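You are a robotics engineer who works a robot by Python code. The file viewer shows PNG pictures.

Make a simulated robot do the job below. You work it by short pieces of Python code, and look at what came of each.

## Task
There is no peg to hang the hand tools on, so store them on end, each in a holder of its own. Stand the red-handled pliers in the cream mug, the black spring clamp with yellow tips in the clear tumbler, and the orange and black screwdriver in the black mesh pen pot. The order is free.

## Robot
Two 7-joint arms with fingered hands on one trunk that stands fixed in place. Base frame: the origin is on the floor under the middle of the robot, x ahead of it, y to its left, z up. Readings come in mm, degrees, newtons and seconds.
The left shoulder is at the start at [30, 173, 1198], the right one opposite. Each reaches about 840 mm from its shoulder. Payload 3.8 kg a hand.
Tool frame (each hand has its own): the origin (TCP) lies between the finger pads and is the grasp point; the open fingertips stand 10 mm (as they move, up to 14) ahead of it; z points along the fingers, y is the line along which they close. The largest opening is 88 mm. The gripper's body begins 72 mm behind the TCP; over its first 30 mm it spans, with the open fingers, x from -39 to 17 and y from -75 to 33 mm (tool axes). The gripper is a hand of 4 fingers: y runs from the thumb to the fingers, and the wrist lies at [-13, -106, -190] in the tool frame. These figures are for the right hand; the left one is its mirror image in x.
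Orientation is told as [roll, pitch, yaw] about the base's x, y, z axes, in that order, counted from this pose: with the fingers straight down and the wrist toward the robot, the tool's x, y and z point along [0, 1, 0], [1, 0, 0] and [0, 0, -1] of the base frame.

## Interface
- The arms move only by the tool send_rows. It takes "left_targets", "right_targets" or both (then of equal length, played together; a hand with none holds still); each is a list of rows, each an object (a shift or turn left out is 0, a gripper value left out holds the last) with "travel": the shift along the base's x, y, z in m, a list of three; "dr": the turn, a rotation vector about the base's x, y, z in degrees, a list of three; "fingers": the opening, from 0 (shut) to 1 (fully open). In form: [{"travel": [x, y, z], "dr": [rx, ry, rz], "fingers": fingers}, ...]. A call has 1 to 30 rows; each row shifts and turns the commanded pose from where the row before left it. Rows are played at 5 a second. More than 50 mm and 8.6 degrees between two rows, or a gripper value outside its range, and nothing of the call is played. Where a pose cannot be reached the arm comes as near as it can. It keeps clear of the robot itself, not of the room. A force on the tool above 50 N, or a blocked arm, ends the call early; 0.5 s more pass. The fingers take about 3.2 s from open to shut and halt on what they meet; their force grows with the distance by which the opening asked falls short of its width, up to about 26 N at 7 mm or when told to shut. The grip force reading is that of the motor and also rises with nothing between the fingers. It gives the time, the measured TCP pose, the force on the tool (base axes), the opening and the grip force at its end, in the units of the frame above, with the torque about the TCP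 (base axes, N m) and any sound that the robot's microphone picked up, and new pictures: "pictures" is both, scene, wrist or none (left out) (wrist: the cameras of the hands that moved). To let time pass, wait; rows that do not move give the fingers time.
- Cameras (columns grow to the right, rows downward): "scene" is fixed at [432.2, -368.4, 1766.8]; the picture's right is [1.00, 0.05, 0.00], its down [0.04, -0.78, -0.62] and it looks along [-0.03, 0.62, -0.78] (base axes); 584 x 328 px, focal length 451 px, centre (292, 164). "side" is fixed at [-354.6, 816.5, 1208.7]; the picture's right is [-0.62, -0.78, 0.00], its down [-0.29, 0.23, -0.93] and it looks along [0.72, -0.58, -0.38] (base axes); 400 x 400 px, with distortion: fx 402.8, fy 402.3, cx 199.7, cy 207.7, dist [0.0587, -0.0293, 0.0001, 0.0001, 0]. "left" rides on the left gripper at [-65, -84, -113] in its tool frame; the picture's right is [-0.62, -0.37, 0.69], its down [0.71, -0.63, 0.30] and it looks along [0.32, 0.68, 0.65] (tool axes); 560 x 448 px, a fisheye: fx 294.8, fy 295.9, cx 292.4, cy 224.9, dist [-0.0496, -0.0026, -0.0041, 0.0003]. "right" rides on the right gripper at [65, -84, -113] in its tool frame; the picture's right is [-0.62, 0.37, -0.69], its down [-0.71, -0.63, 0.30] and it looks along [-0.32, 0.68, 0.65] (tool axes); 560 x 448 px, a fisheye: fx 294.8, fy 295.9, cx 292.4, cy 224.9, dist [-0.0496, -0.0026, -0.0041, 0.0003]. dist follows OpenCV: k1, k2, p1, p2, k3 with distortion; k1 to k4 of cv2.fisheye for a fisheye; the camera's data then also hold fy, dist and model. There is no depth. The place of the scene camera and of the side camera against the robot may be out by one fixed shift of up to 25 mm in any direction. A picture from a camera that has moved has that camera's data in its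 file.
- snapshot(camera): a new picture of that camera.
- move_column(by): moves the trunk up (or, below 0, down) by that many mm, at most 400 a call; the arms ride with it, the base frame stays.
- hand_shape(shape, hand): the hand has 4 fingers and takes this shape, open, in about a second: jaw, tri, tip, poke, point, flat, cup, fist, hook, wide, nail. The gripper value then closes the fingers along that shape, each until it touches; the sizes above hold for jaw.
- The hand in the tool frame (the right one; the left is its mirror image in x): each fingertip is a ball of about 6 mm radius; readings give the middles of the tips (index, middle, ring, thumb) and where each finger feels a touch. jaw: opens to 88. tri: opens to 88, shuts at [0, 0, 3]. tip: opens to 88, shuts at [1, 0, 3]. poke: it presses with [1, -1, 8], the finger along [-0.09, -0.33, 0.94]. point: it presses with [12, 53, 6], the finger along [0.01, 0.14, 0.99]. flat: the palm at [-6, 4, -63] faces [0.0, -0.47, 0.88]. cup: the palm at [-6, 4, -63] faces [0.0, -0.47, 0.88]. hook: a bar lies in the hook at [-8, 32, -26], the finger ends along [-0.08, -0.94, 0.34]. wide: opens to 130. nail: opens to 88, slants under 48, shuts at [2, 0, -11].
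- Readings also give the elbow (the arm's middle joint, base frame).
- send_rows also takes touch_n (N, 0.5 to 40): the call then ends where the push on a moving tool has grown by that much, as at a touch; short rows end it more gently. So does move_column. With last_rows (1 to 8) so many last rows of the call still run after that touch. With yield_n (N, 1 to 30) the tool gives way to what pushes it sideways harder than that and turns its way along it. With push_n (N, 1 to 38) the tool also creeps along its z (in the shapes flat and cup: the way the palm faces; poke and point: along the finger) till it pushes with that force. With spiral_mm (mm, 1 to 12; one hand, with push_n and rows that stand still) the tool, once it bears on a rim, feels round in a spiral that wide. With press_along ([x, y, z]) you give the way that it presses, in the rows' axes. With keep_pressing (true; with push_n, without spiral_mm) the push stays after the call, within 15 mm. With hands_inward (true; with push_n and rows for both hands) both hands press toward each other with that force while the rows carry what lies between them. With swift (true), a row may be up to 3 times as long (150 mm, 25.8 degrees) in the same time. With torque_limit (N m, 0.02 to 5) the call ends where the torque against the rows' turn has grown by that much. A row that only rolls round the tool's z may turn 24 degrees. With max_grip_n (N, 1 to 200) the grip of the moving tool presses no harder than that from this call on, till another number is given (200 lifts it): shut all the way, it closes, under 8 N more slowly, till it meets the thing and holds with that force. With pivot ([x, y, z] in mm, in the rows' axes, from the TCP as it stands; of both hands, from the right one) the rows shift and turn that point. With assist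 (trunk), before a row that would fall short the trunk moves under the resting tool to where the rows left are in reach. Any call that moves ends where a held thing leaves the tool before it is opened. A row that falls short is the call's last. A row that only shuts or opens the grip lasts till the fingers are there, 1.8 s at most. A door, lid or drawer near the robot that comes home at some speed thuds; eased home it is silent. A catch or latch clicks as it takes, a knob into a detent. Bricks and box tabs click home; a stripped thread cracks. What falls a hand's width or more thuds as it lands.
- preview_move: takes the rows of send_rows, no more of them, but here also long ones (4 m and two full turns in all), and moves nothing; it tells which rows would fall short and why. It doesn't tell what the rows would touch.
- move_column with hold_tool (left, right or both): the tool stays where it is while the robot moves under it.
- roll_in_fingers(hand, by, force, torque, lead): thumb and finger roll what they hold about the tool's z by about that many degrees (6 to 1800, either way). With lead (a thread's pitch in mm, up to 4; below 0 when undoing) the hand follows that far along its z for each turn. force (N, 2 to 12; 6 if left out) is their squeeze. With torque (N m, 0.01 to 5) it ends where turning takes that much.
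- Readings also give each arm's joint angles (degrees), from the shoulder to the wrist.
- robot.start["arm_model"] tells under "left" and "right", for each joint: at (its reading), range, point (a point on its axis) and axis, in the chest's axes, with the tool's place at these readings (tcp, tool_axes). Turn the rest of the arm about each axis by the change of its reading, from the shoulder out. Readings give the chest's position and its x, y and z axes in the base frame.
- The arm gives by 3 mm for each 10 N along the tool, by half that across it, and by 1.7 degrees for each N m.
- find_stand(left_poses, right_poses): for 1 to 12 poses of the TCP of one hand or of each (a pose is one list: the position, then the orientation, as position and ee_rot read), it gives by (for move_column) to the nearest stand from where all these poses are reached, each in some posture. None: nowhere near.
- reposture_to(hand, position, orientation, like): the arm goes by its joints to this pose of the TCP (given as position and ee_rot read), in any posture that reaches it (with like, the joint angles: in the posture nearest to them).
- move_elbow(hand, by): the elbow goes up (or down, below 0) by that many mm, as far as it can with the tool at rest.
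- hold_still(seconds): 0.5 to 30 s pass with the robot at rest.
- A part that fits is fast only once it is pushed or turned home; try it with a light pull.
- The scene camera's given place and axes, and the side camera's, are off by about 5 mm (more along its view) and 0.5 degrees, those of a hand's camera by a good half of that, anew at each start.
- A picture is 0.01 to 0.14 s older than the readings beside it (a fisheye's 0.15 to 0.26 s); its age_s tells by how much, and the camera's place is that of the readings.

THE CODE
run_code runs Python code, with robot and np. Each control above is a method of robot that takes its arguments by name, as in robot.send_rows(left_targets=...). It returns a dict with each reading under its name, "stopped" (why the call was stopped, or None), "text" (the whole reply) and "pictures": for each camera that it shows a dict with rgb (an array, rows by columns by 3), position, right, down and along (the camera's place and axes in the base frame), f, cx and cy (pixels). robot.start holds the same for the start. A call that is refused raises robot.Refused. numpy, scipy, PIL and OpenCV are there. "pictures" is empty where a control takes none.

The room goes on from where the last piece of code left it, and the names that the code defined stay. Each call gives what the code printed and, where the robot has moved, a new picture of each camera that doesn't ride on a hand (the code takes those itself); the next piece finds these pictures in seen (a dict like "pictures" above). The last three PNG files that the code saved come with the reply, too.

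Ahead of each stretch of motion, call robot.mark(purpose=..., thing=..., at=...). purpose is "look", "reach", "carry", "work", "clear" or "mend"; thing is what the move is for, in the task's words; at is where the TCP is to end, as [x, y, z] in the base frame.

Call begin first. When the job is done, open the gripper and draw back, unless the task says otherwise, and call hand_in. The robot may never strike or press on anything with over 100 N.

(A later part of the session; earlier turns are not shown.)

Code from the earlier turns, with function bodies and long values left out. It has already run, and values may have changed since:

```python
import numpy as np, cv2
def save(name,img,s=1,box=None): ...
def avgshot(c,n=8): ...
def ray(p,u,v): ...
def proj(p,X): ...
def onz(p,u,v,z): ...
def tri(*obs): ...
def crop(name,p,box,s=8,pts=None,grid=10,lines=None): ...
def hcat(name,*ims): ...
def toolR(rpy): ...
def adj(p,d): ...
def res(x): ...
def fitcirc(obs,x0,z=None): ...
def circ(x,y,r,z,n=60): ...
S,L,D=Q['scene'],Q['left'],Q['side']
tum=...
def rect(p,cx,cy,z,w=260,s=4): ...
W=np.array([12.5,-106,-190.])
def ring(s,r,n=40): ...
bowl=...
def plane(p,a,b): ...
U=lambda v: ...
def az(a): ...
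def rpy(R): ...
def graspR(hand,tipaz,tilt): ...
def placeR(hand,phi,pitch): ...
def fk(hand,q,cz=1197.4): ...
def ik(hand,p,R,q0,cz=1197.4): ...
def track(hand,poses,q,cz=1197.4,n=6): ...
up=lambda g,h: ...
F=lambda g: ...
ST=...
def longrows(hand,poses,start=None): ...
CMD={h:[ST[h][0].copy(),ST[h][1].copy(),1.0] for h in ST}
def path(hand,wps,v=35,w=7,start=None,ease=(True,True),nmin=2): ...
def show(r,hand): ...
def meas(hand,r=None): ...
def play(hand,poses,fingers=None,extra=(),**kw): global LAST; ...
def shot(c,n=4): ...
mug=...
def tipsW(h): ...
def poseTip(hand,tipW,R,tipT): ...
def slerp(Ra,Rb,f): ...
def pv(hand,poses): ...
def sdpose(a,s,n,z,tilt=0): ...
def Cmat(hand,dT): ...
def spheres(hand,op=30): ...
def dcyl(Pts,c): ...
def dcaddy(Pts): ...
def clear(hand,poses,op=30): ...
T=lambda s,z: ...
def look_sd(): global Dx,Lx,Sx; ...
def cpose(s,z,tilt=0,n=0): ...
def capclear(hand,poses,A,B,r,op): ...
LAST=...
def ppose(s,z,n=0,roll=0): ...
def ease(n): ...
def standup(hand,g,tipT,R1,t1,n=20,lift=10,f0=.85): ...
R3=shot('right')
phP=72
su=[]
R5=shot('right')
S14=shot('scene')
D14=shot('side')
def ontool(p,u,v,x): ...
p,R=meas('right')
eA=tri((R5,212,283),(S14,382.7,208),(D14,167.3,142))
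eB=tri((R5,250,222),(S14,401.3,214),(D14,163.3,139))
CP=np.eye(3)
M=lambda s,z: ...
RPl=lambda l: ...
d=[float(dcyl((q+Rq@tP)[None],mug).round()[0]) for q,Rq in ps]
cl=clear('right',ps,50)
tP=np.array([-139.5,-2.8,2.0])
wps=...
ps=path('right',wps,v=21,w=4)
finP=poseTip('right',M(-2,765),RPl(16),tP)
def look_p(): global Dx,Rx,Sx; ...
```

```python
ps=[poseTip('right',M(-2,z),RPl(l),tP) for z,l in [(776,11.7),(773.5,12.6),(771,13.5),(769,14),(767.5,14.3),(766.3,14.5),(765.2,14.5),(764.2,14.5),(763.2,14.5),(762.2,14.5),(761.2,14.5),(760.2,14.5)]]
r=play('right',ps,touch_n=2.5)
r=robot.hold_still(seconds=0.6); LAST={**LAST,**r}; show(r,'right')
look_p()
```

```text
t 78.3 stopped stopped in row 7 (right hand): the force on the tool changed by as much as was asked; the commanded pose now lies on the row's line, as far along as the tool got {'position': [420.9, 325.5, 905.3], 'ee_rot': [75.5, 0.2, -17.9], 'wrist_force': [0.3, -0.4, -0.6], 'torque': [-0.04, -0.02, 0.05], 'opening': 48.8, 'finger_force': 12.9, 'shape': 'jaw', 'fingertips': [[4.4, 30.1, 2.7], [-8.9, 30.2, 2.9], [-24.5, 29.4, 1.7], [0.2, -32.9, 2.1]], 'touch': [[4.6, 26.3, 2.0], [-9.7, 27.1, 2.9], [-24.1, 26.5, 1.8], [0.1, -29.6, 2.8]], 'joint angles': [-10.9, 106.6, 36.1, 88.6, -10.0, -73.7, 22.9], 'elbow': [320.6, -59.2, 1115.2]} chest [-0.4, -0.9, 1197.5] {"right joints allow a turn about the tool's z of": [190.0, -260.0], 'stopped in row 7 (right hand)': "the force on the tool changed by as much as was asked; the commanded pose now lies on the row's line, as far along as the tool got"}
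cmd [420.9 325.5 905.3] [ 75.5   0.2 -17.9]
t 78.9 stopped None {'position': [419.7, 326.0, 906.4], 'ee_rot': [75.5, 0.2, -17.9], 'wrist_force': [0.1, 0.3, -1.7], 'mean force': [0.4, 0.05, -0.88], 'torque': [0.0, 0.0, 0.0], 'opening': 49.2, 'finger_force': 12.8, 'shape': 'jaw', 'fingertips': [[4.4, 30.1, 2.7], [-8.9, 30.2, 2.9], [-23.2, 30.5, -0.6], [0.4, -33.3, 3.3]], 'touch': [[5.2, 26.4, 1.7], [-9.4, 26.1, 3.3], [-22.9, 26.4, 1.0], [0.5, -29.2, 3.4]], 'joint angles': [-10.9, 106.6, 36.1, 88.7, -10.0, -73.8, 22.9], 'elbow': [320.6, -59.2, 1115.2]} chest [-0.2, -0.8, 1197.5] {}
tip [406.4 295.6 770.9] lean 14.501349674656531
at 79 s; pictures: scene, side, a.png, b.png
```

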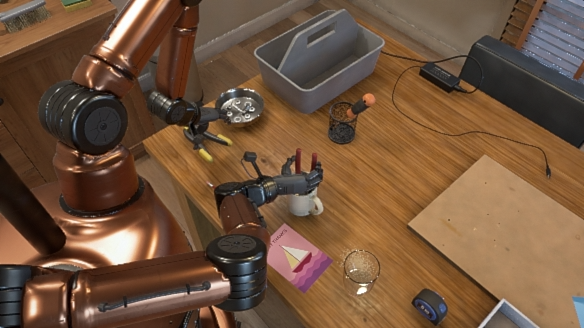

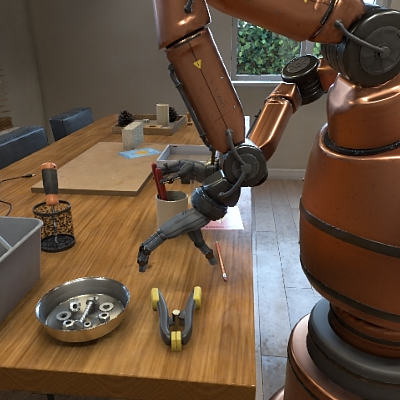

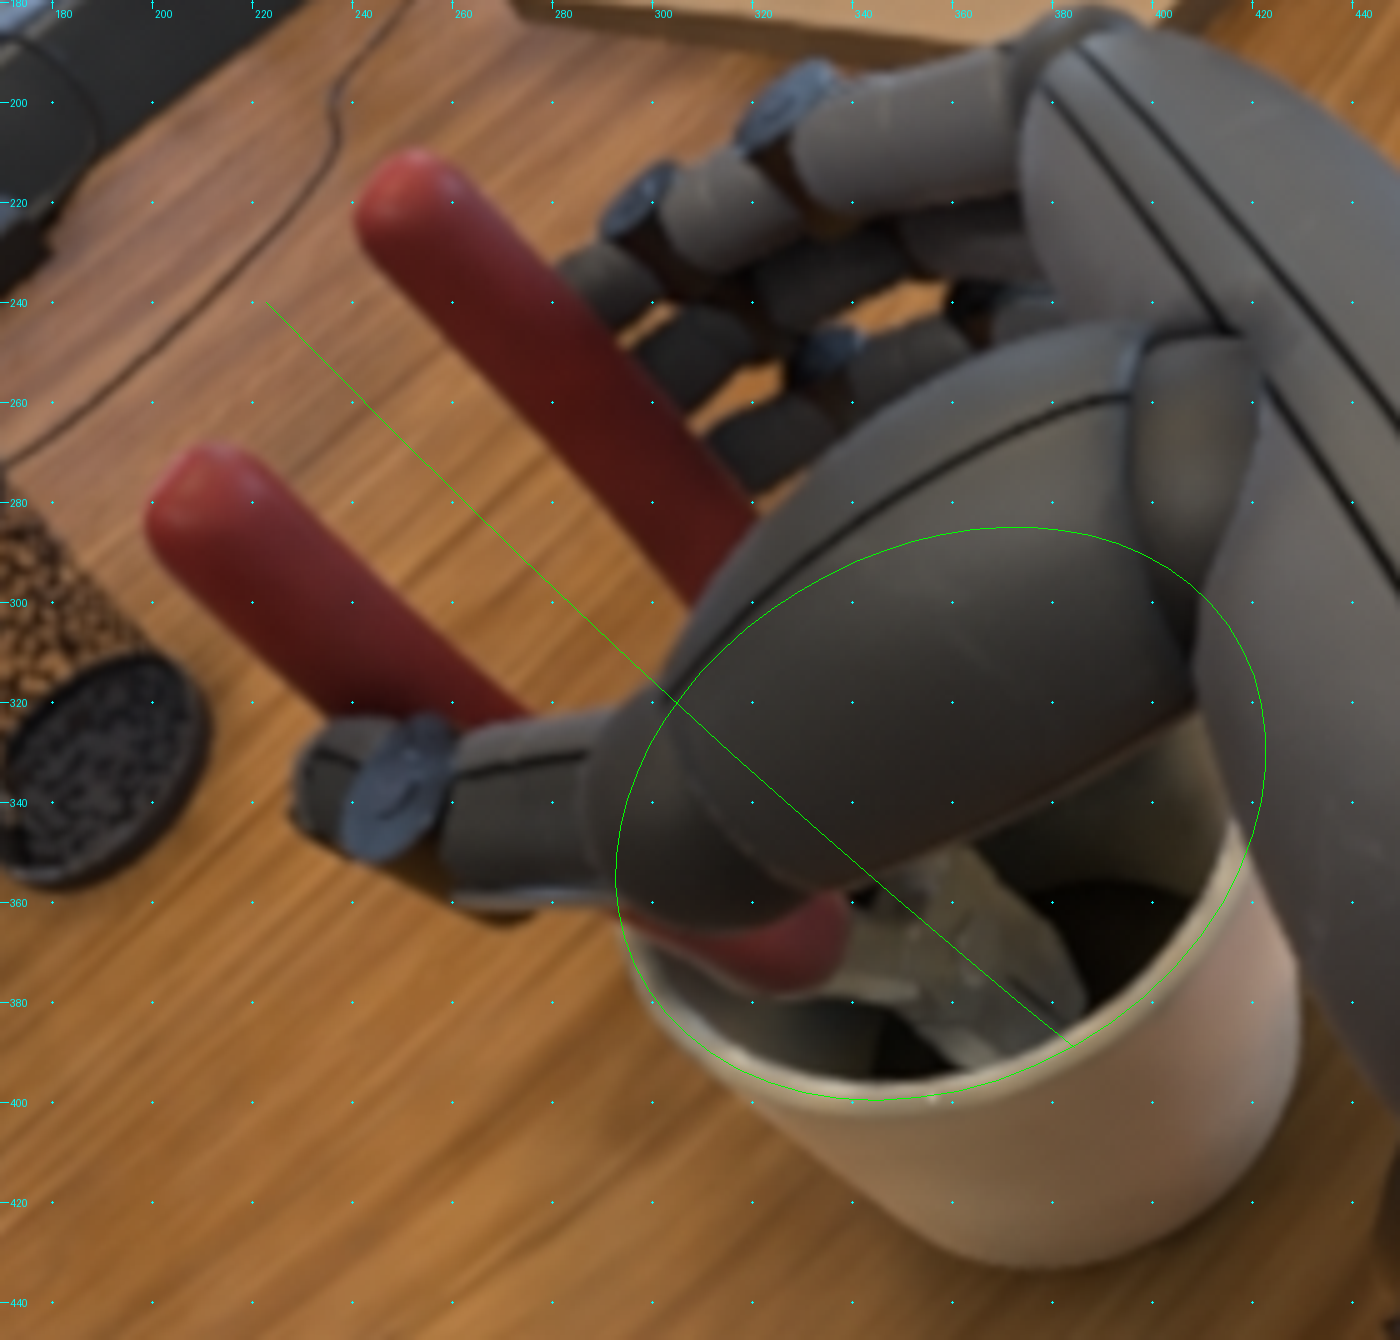

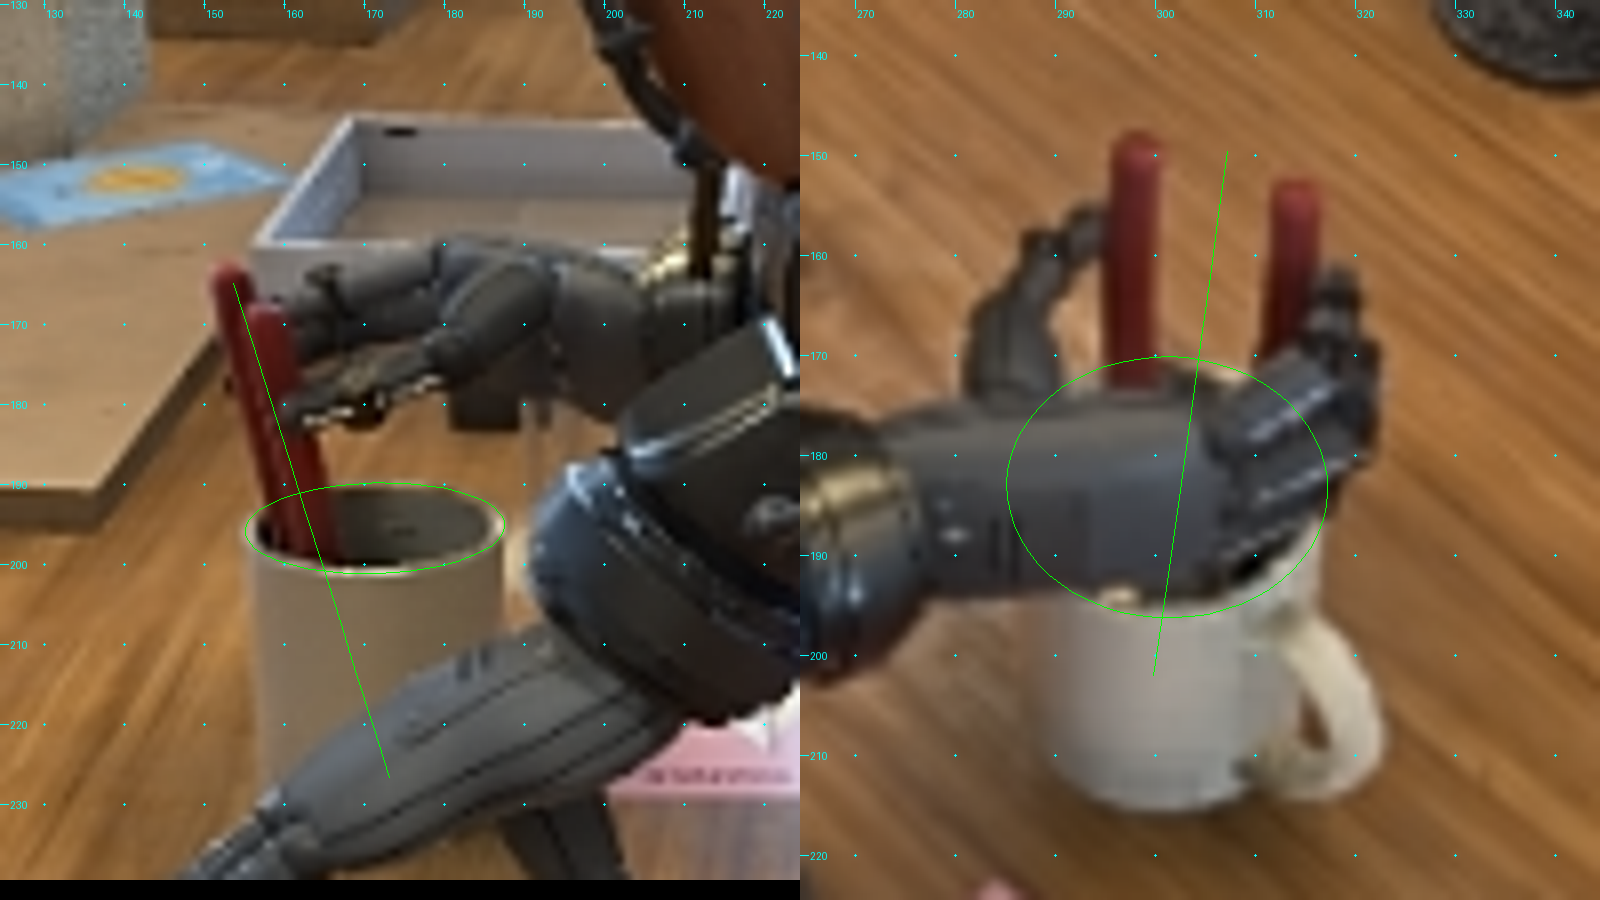

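```python
park=([520,-210,1060],slerp(CMD['right'][1],ST['right'][1],0.55))
robot.mark(purpose='clear',thing='red-handled pliers',at=park[0])
r=play('right',[(CMD['right'][0]+[0,0,-1.0],CMD['right'][1])],extra=[{'fingers':0.58},{'fingers':0.86}])
look_p()
```

```text
t 80.2 stopped None {'position': [419.3, 325.0, 904.0], 'ee_rot': [75.5, 0.3, -17.9], 'wrist_force': [0.8, -0.2, 0.1], 'mean force': [0.19, -0.23, 0.24], 'torque': [0.0, -0.03, 0.03], 'opening': 77.8, 'finger_force': 0.0, 'shape': 'jaw', 'fingertips': [[5.1, 44.3, 2.9], [-9.3, 43.1, 2.8], [-23.2, 43.4, 0.1], [-0.2, -45.6, 3.6]], 'joint angles': [-10.9, 106.8, 36.1, 88.4, -10.1, -73.7, 23.0], 'elbow': [322.7, -57.8, 1110.2]} chest [-0.3, -0.8, 1197.5] {"right joints allow a turn about the tool's z of": [190.0, -260.0]}
cmd [420.9 325.5 904.3] [ 75.5   0.2 -17.9]
tip [405.8 294.7 768.5] lean 14.503036591281898
at 80 s; pictures: scene, side, a.png, b.png
```

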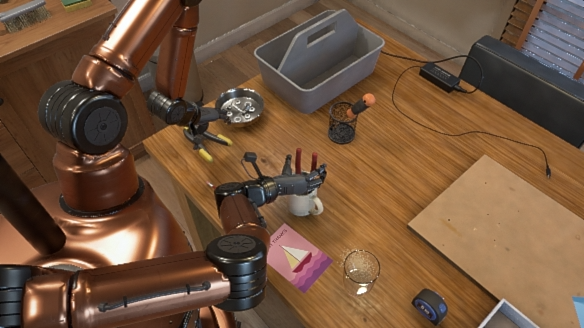

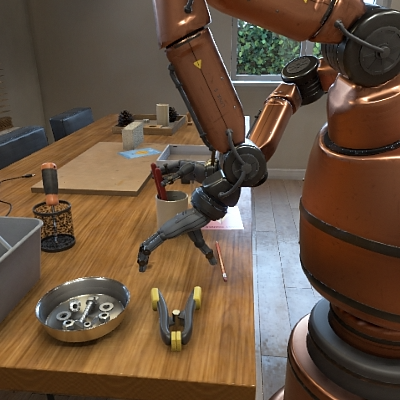

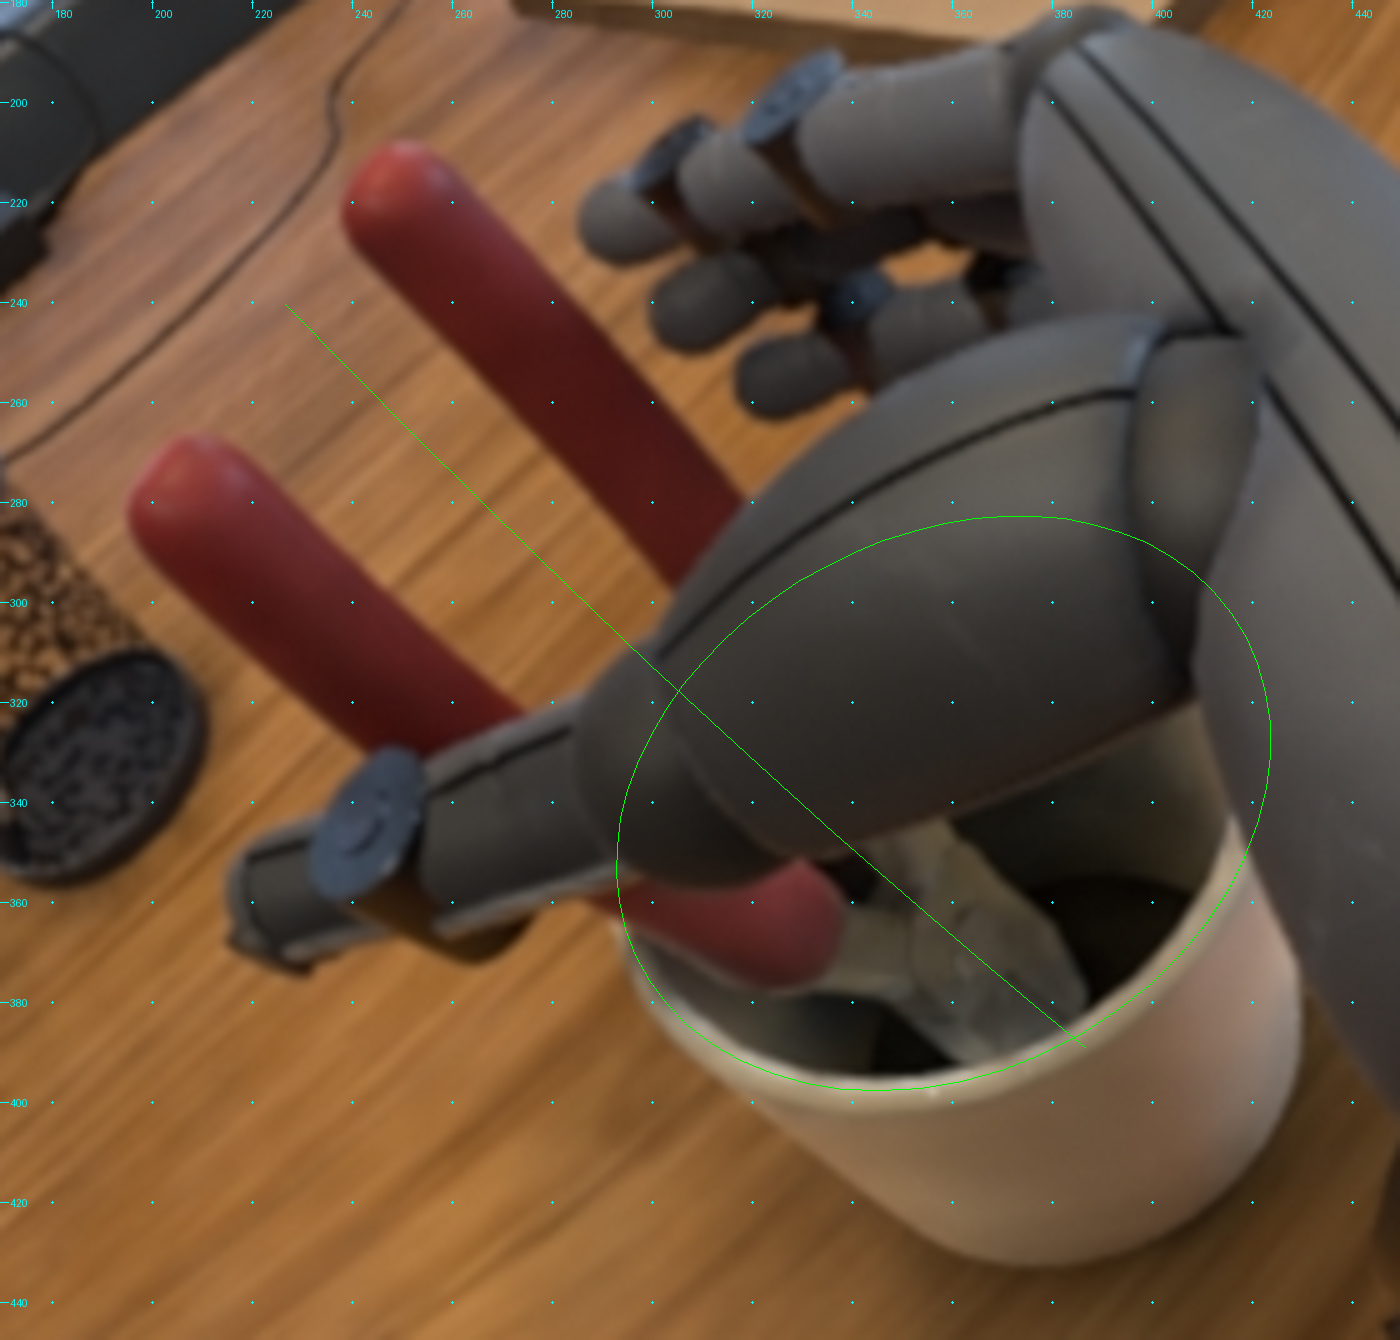

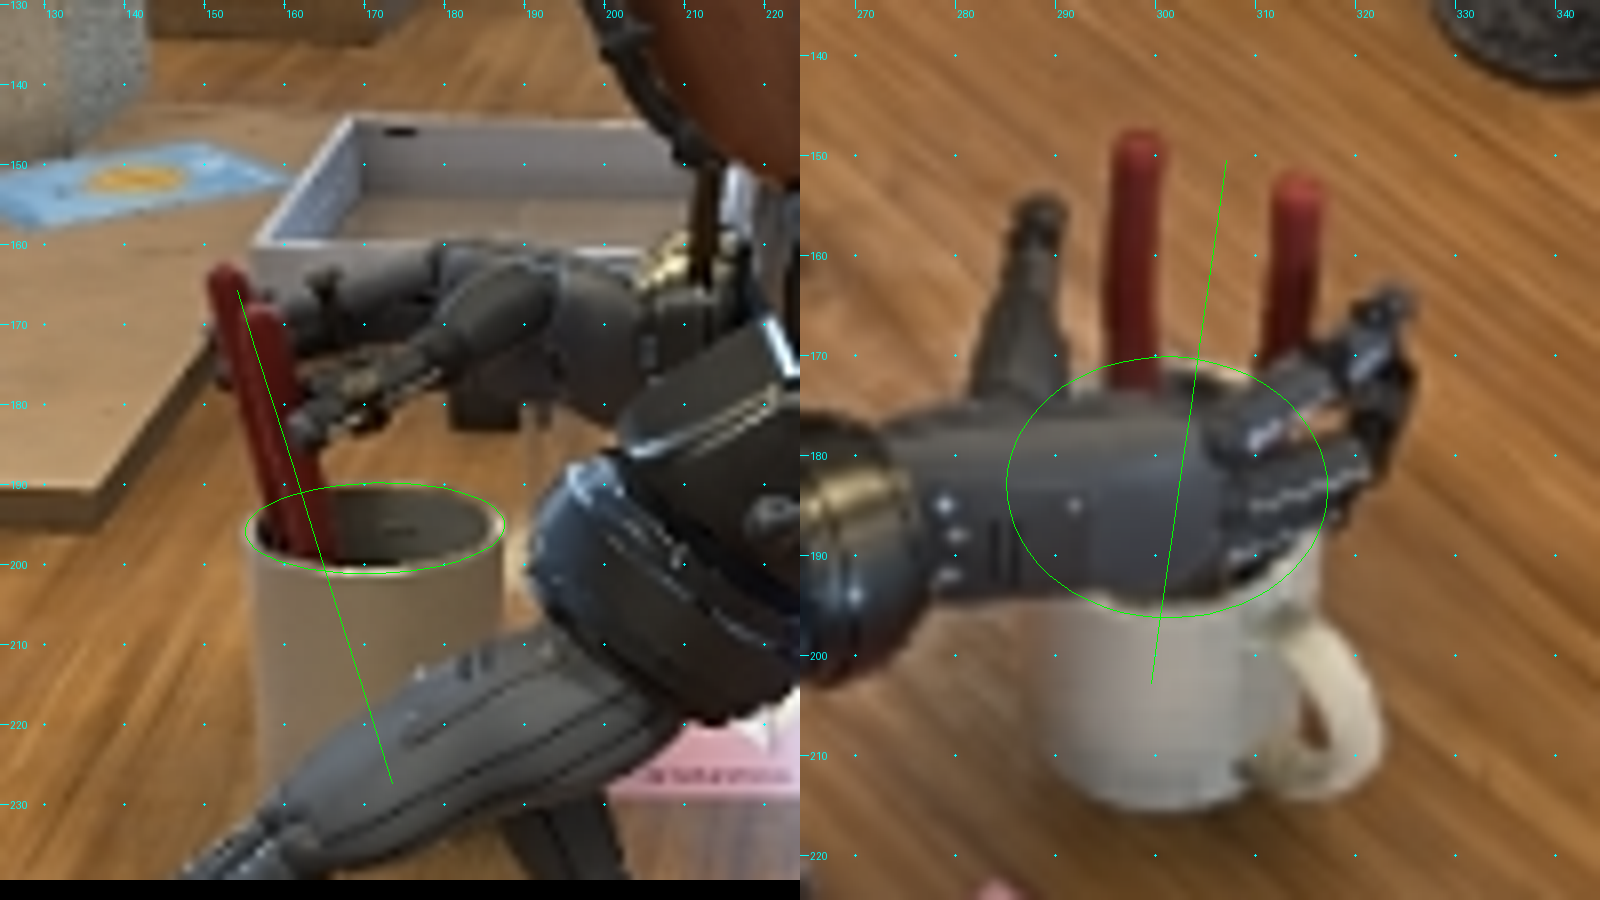

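```python
p0,Rg=CMD['right'][:2]
plA=[p0+Rg@np.array([-60,y*.8-3,3]) for y in(-20.5,20.5)]; plB=[p0+Rg@np.array([29,y-3,3]) for y in(-20.5,20.5)]
park=([550,-200,1050],placeR('right',58,32))
ps=path('right',[(p0-Rg[:,2]*45+[0,0,6],Rg),([440,130,1000],slerp(Rg,park[1],.3)),park],v=40,w=6)
cc=np.minimum(*[capclear('right',ps,A,B,7,78) for A,B in zip(plA,plB)]); cl=clear('right',ps,78); print(len(ps),cc,cl)
r=pv('right',ps)
if 'every row is in reach' in r['text'] and cc.min()>4 and cl['tum']>40:
    robot.mark(purpose='clear',thing='red-handled pliers',at=park[0])
    r=play('right',ps)
    L11=shot('left'); D11=shot('side'); S11=shot('scene'); R11=shot('right')
    crop('a.png',L11,(230,210,440,410),7)
    crop('b.png',R11,(0,0,560,448),2,grid=0,lines=[circ(*tum)])
    print(meas('left')[0],LAST['left_fingertips'])
```

```text
17 [ 13.  31.  61.  92. 125. 156. 189. 223. 258. 293. 329. 365. 401. 436.
 472. 496. 508.] {'pot': 211, 'mug': 24, 'tum': 112, 'bowl': 271, 'tape': 224, 'mugh': 35, 'caddy': 259, 'table': 117}
every row is in reach
right fingertips at the last pose, as now bent (base frame): [[588.0, -220.0, 1053.0], [583.0, -226.0, 1041.0], [579.0, -235.0, 1031.0], [511.0, -175.0, 1049.0]]
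t 84.2 stopped None {'position': [548.3, -198.5, 1049.9], 'ee_rot': [57.8, 0.1, -32.0], 'wrist_force': [0.7, 0.0, 0.0], 'torque': [0.03, 0.02, -0.01], 'opening': 76.4, 'finger_force': 0.0, 'shape': 'jaw', 'fingertips': [[5.1, 44.3, 2.9], [-9.3, 43.1, 2.8], [-23.2, 43.4, 0.1], [-0.2, -44.0, 3.8]], 'joint angles': [47.3, 39.5, 32.9, 122.4, -22.6, -31.7, 35.4], 'elbow': [200.0, -396.8, 1360.6]} chest [0.6, 0.3, 1197.3] {"right joints allow a turn about the tool's z of": [210.0, -340.0]}
cmd [ 550. -200. 1050.] [ 58.   0. -32.]
[156.  461.2 834.4] [[-5.8, 60.2, -5.1], [9.0, 60.9, -3.0], [23.1, 62.3, -6.3], [-0.1, -61.5, -5.0]]
at 84 s; pictures: scene, side, a.png, b.png
```

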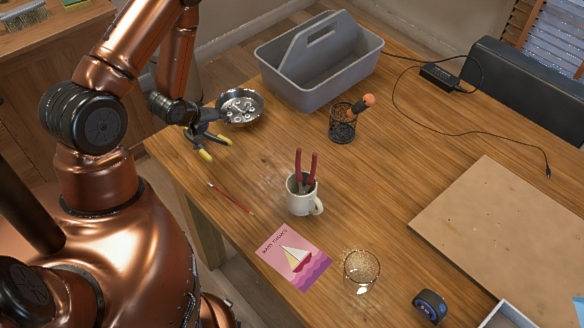

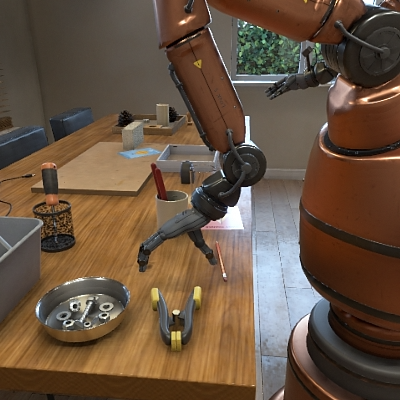

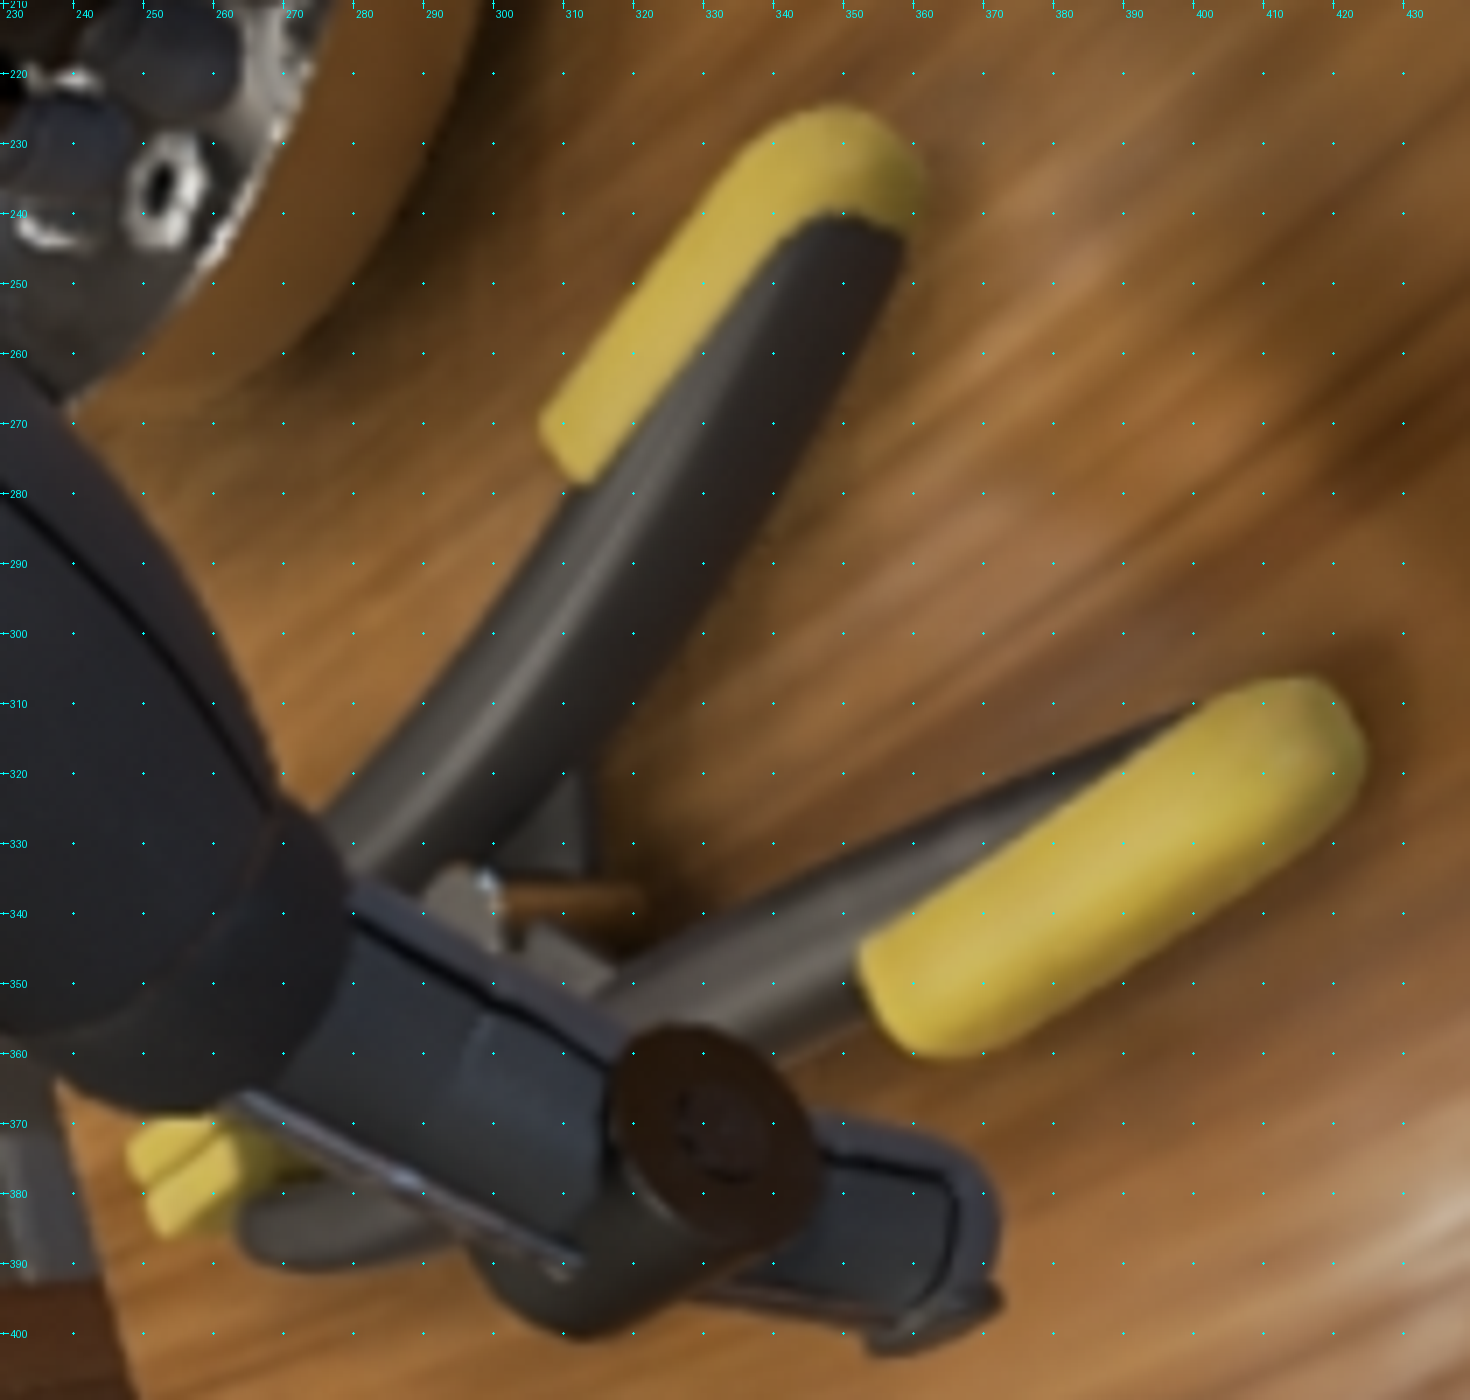

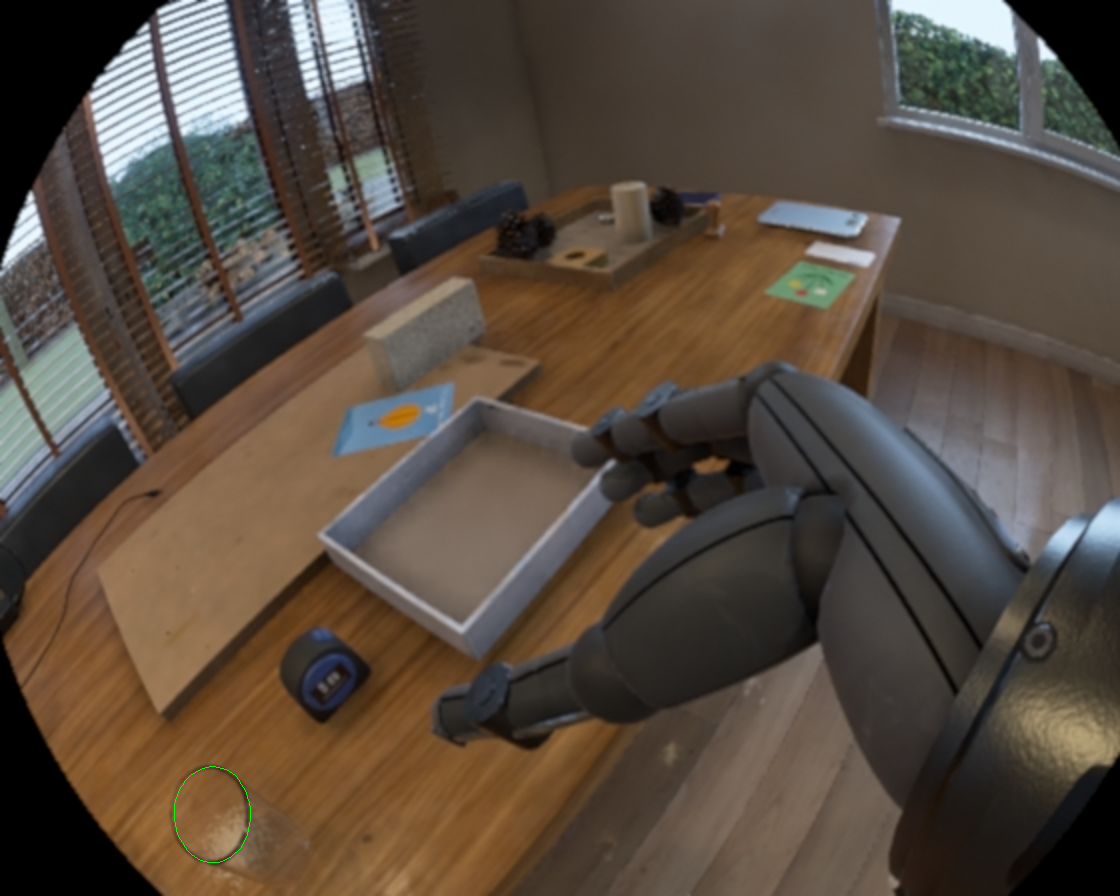

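```python
J=tri((L11,249.8,379.3),(D,175.6,339.5),(S,183.8,123.8)); PV=tri((L11,295.5,340.5),(D,175.7,311.8),(S,199.5,134.8))
A0=tri((L11,309.5,274.5),(D,155,300),(L,429.5,436.5)); B0=tri((L11,354,351),(D,196.3,298),(L,481,436))
print(J,PV,A0,B0)
A1=onz(L11,357,228.5,772); B1=onz(L11,420,308.5,772); print(A1,B1,onz(L,435.5,401,772),onz(L,491.5,398.5,772))
mid=(A0[0]+B0[0])/2; d=mid-J[0]; ca=np.degrees(np.arctan2(d[1],d[0])); cj=np.r_[J[0][:2],0]; print(ca,np.degrees(np.arctan2(*(A0[0]-B0[0])[1::-1])))
sn=lambda X:(round(float((X-cj)@az(ca)),1),round(float((X-cj)@az(ca+90)),1))
print([sn(X) for X in(PV[0],A0[0],B0[0],A1,B1)])
print('outer',[sn(onz(D,u,v,772)) for u,v in[(150.5,293),(151.5,304),(156.5,310),(158.8,320),(159.5,330),(161,336),(201,291),(200.3,302),(194.5,308),(192.8,318),(192.3,328),(191,335)]])
print('outerL',[sn(onz(L,u,v,772)) for u,v in[(426.3,410),(425.5,434),(494,407),(485.5,434)]])
print('pencil',onz(L11,521,341,764))
fitcirc([(L11,[(275,213),(268,235),(256,252),(240,267)]),(S,[(214.5,107),(264,104),(238,122.5),(242,88)]),(L,[(345,397.5),(303,440),(392,440)]),(D,[(35,309),(129.5,295),(92,276),(75,330.5)])],bowl)
```

```text
(array([ 49.9, 544.3, 784.6]), [0.8, 1.4, 0.8]) (array([105.2, 504.2, 784. ]), [1.2, 1.0, 0.3]) (array([156.5, 511. , 782.1]), [1.6, 0.2, 1.6]) (array([114.6, 452.3, 783.3]), [2.7, 0.7, 2.2])
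[199.42569395 484.37890844 772.        ] [154.36709299 420.81817722 772.        ] [196.40093029 483.19416318 772.        ] [149.96538035 420.26554587 772.        ]
-36.18417372048866 54.4807928003945
[(68.3, 0.3), (105.7, 36.1), (106.5, -36.1), (156.1, 39.9), (157.2, -38.0)]
outer [(142.3, 47.0), (108.2, 42.9), (90.4, 33.1), (63.0, 27.7), (37.7, 25.3), (23.3, 22.3), (144.3, -46.9), (110.0, -43.9), (92.9, -33.0), (65.5, -29.2), (40.0, -27.7), (23.3, -25.1)]
outerL [(141.0, 48.7), (104.1, 44.3), (141.7, -46.6), (102.9, -42.3)]
pencil [147.68050586 350.09736122 764.        ]
[208.2 619.   74.8 801.6] [-2.6  0.6 -0.8 -1.5 -0.2  0.3  1.8 -3.6 -1.4  2.8  0.4 -0.3  1.6  0.7
  2.1]
at 84 s; pictures: none, as the robot has not moved
```

```python
ca=-36.0; cj=np.array([49.9,544.3,0]); sC=134
gC=cpose(sC,771.5,2,0.7)
tC=gC[1].T@(cj+[0,0,772]-gC[0]); tCe=gC[1].T@(cj+[0,0,760]-gC[0]); CC=Cmat('left',gC[1].T@az(ca+180)); print(tC,tCe)
phC=-46; RC=lambda l:placeR('left',phC,l)@CC.T
g=gC; t0=g[0]+g[1]@tCe; t1=np.array([165,462,0]); suC=[]
for f in ease(16):
    tk=t0+(t1-t0)*f; tk[2]=np.interp(f,[0,.08,.6,.85,1],[760,760,760.5,763,772])
    suC.append(poseTip('left',tk,slerp(g[1],RC(3),f),tCe))
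TT=lambda s,z:np.r_[tum[:2],z]+az(phC)*s
def carryC(start): return path('left',[poseTip('left',[265,385,858],RC(3),tC),poseTip('left',[400,250,886],RC(3),tC),poseTip('left',[510,122,886],RC(3),tC),poseTip('left',TT(0,872),RC(3),tC),poseTip('left',TT(0,830),RC(3),tC)],v=24,w=4,start=start)
cy=carryC(suC[-1]); finC=poseTip('left',TT(0,766),RC(7),tC)
print(len(cy),clear('left',[gC]+suC,93),clear('left',cy,93),clear('left',[finC],93))
print([round(np.linalg.norm(p+R@W-[30,173,1198])) for p,R in [gC]+suC+cy])
print('pliers',np.minimum(*[capclear('left',cy+[finC],A,B,7,93) for A,B in zip(plA,plB)]).min(),'tip-mug',min(dcyl((q+Rq@tC)[None],mug)[0] for q,Rq in cy),'axis-pliers',min(np.linalg.norm((q-B)[:2]) for q,_ in cy for B in plB))
r=pv('left',[gC]+suC[1::2]+cy[::2]+[finC])
```

```text
[133.93582057  -0.7          4.17683714] [133.51702661  -0.7         16.16952707]
29 {'pot': 259, 'mug': 193, 'tum': 410, 'bowl': 14, 'tape': 569, 'mugh': 254, 'caddy': 198, 'table': 0} {'pot': 222, 'mug': 109, 'tum': 78, 'bowl': 78, 'tape': 140, 'mugh': 108, 'caddy': 195, 'table': 96} {'pot': 350, 'mug': 85, 'tum': 18, 'bowl': 385, 'tape': 93, 'mugh': 76, 'caddy': 403, 'table': 96}
[323, 320, 317, 314, 316, 320, 328, 338, 350, 364, 380, 397, 414, 432, 448, 458, 464, 457, 445, 425, 407, 389, 371, 355, 340, 327, 315, 304, 294, 287, 281, 278, 277, 278, 280, 285, 291, 298, 308, 319, 332, 348, 366, 379, 388, 392]
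pliers 43.0 tip-mug 28.681576987112656 axis-pliers 64.21999033898527
every row is in reach
left fingertips at the last pose, as now bent (base frame): [[601.0, 114.0, 904.0], [601.0, 114.0, 890.0], [598.0, 119.0, 877.0], [513.0, 30.0, 899.0]]
at 84 s; pictures: scene, side
```

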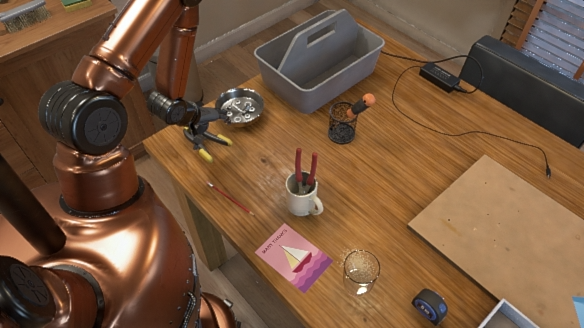

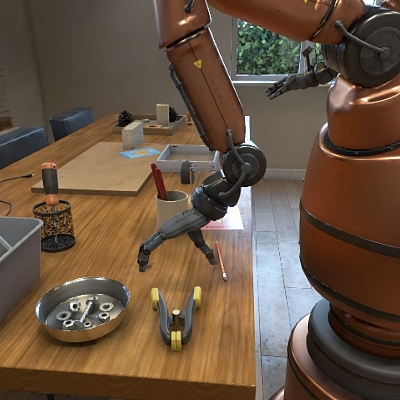

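```python
CMD['left'][:2]=meas('left'); CMD['left'][0]=CMD['left'][0]+[0.3,0.8,0]
robot.mark(purpose='reach',thing='black spring clamp with yellow tips',at=list(map(float,gC[0].round())))
r=play('left',path('left',[gC],v=18),extra=[{},{'fingers':0.55},{},{},{}],max_grip_n=12)
L12=shot('left'); D15=shot('side')
hcat('a.png',crop('a.png',L12,(170,160,430,420),4,grid=20),crop('a.png',D15,(120,240,240,360),7))
```

```text
t 87.6 stopped None {'position': [158.8, 463.5, 773.2], 'ee_rot': [2.0, -0.1, 54.1], 'wrist_force': [-1.7, -1.3, 3.7], 'mean force': [-0.13, -0.33, 1.36], 'torque': [-0.08, 0.02, -0.04], 'opening': 76.4, 'finger_force': 12.0, 'shape': 'wide', 'fingertips': [[-4.8, 40.7, 3.4], [9.0, 39.1, 4.1], [23.4, 39.5, -0.4], [0.1, -42.6, 4.1]], 'touch': [[-5.6, 36.6, -0.4], [9.3, 34.8, 3.2], None, [-0.7, -35.7, -5.9]], 'joint angles': [59.2, 58.4, -18.3, 131.7, -12.4, -65.7, -0.2], 'elbow': [168.5, 462.7, 1240.8]} chest [0.5, 0.0, 1197.3] {"left joints allow a turn about the tool's z of": [320.0, -350.0]}
cmd [158.7 466.1 771.5] [ 2.  0. 54.]
at 88 s; pictures: scene, side, a.png
```

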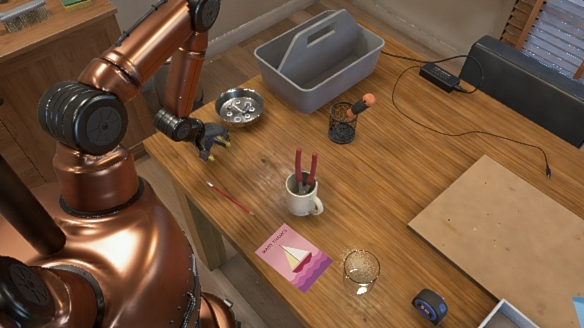

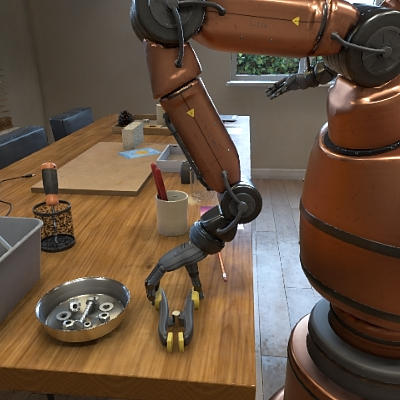

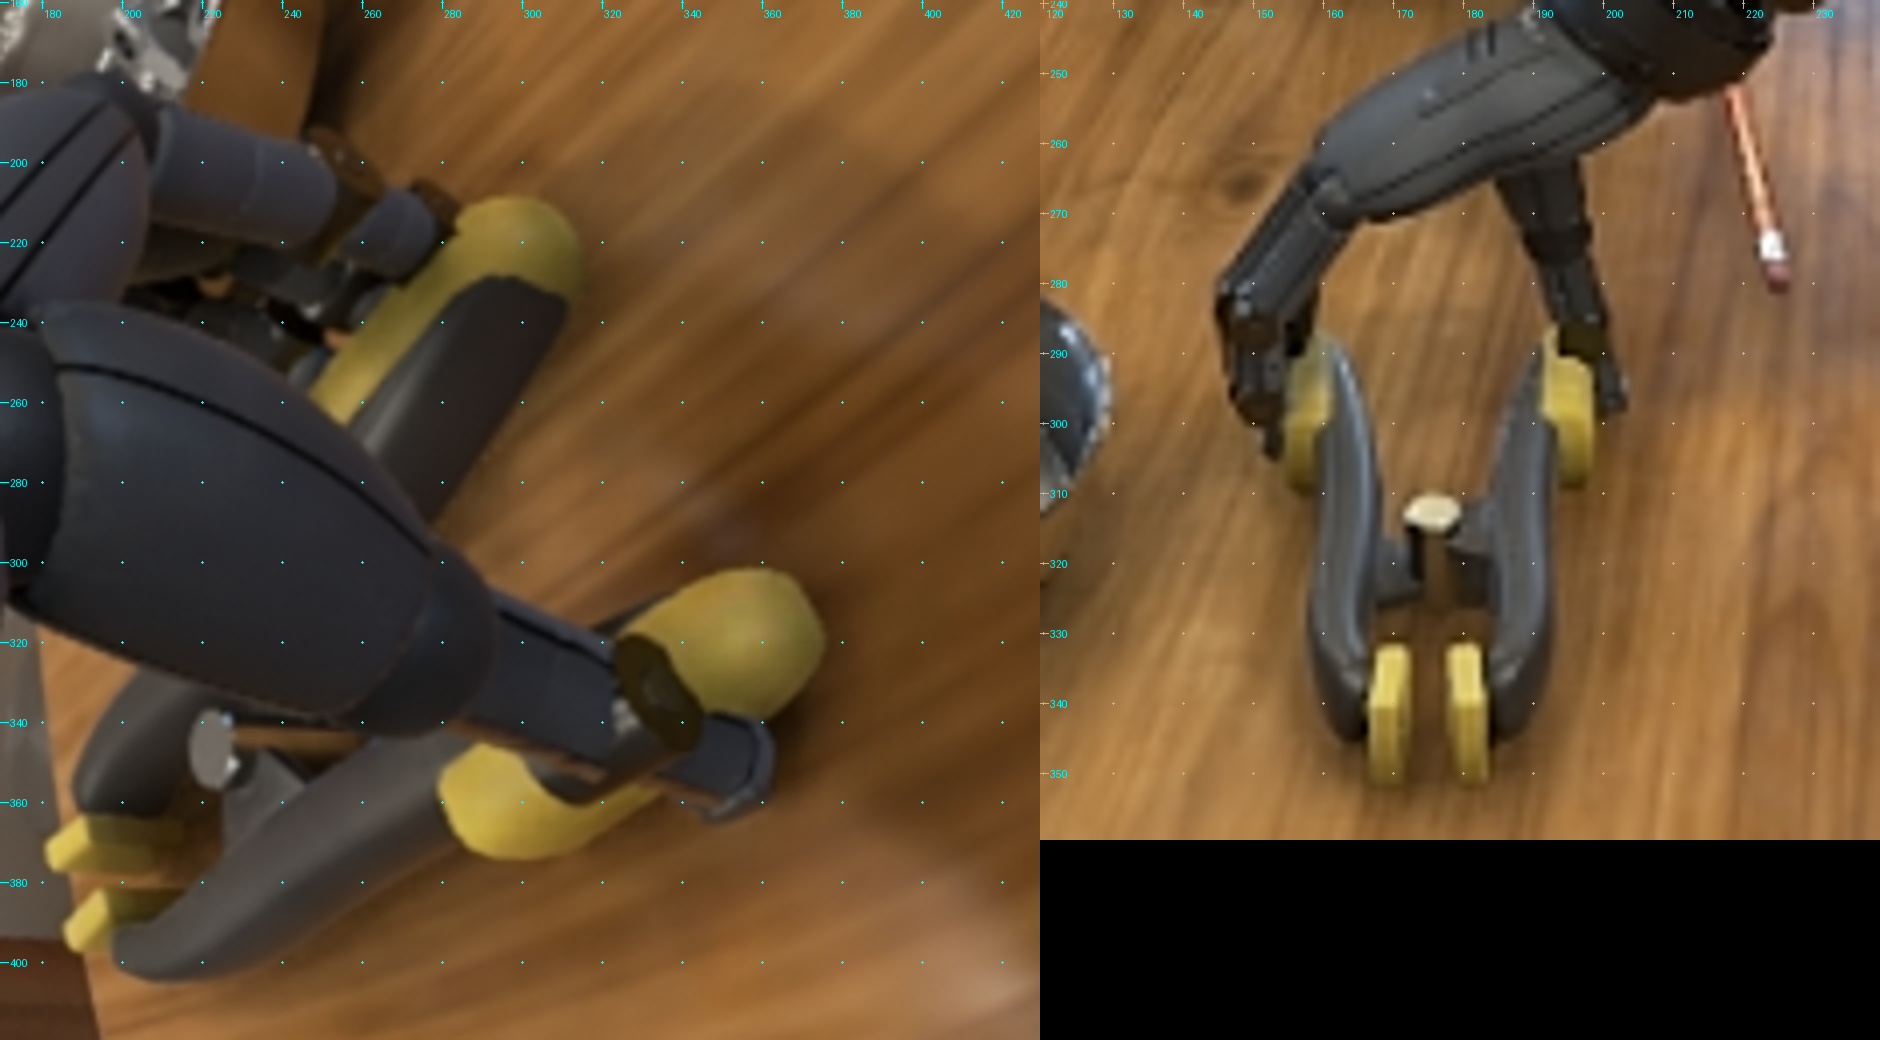

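```python
for i in range(2):
    r=robot.hold_still(seconds=0.7); LAST={**LAST,**r}; show(r,'left')
L12=shot('left'); D15=shot('side')
hcat('a.png',crop('a.png',L12,(170,160,430,420),4,grid=20),crop('a.png',D15,(135,260,215,360),10))
```

```text
t 88.3 stopped None {'position': [158.7, 463.3, 773.3], 'ee_rot': [2.0, -0.1, 54.1], 'wrist_force': [-0.8, -1.4, 2.9], 'mean force': [-0.14, -0.79, 2.87], 'torque': [-0.06, 0.02, 0.01], 'opening': 76.5, 'finger_force': 12.3, 'shape': 'wide', 'fingertips': [[-5.0, 41.4, 4.2], [9.0, 39.1, 4.1], [23.4, 39.5, -0.4], [0.1, -42.6, 4.1]], 'touch': [[-5.0, 36.1, -1.0], [8.6, 34.7, 3.7], None, [-0.4, -34.9, -6.4]], 'joint angles': [59.1, 58.4, -18.3, 131.8, -12.4, -65.7, -0.2], 'elbow': [168.5, 462.7, 1240.8]} chest [0.4, -0.1, 1197.3] {}
t 89.0 stopped None {'position': [158.7, 463.3, 773.3], 'ee_rot': [2.0, -0.1, 54.1], 'wrist_force': [-1.0, -1.6, 3.1], 'mean force': [-0.43, -0.97, 3.11], 'torque': [-0.07, 0.03, -0.02], 'opening': 76.5, 'finger_force': 12.1, 'shape': 'wide', 'fingertips': [[-5.0, 41.4, 4.2], [9.0, 39.1, 4.1], [23.4, 39.5, -0.4], [0.1, -42.6, 4.1]], 'touch': [[-6.2, 37.1, -0.7], [9.0, 35.5, 2.4], None, [-1.9, -34.9, -5.9]], 'joint angles': [59.1, 58.4, -18.3, 131.8, -12.4, -65.7, -0.2], 'elbow': [168.5, 462.7, 1240.8]} chest [0.5, -0.1, 1197.3] {}
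at 89 s; pictures: scene, side, a.png
```

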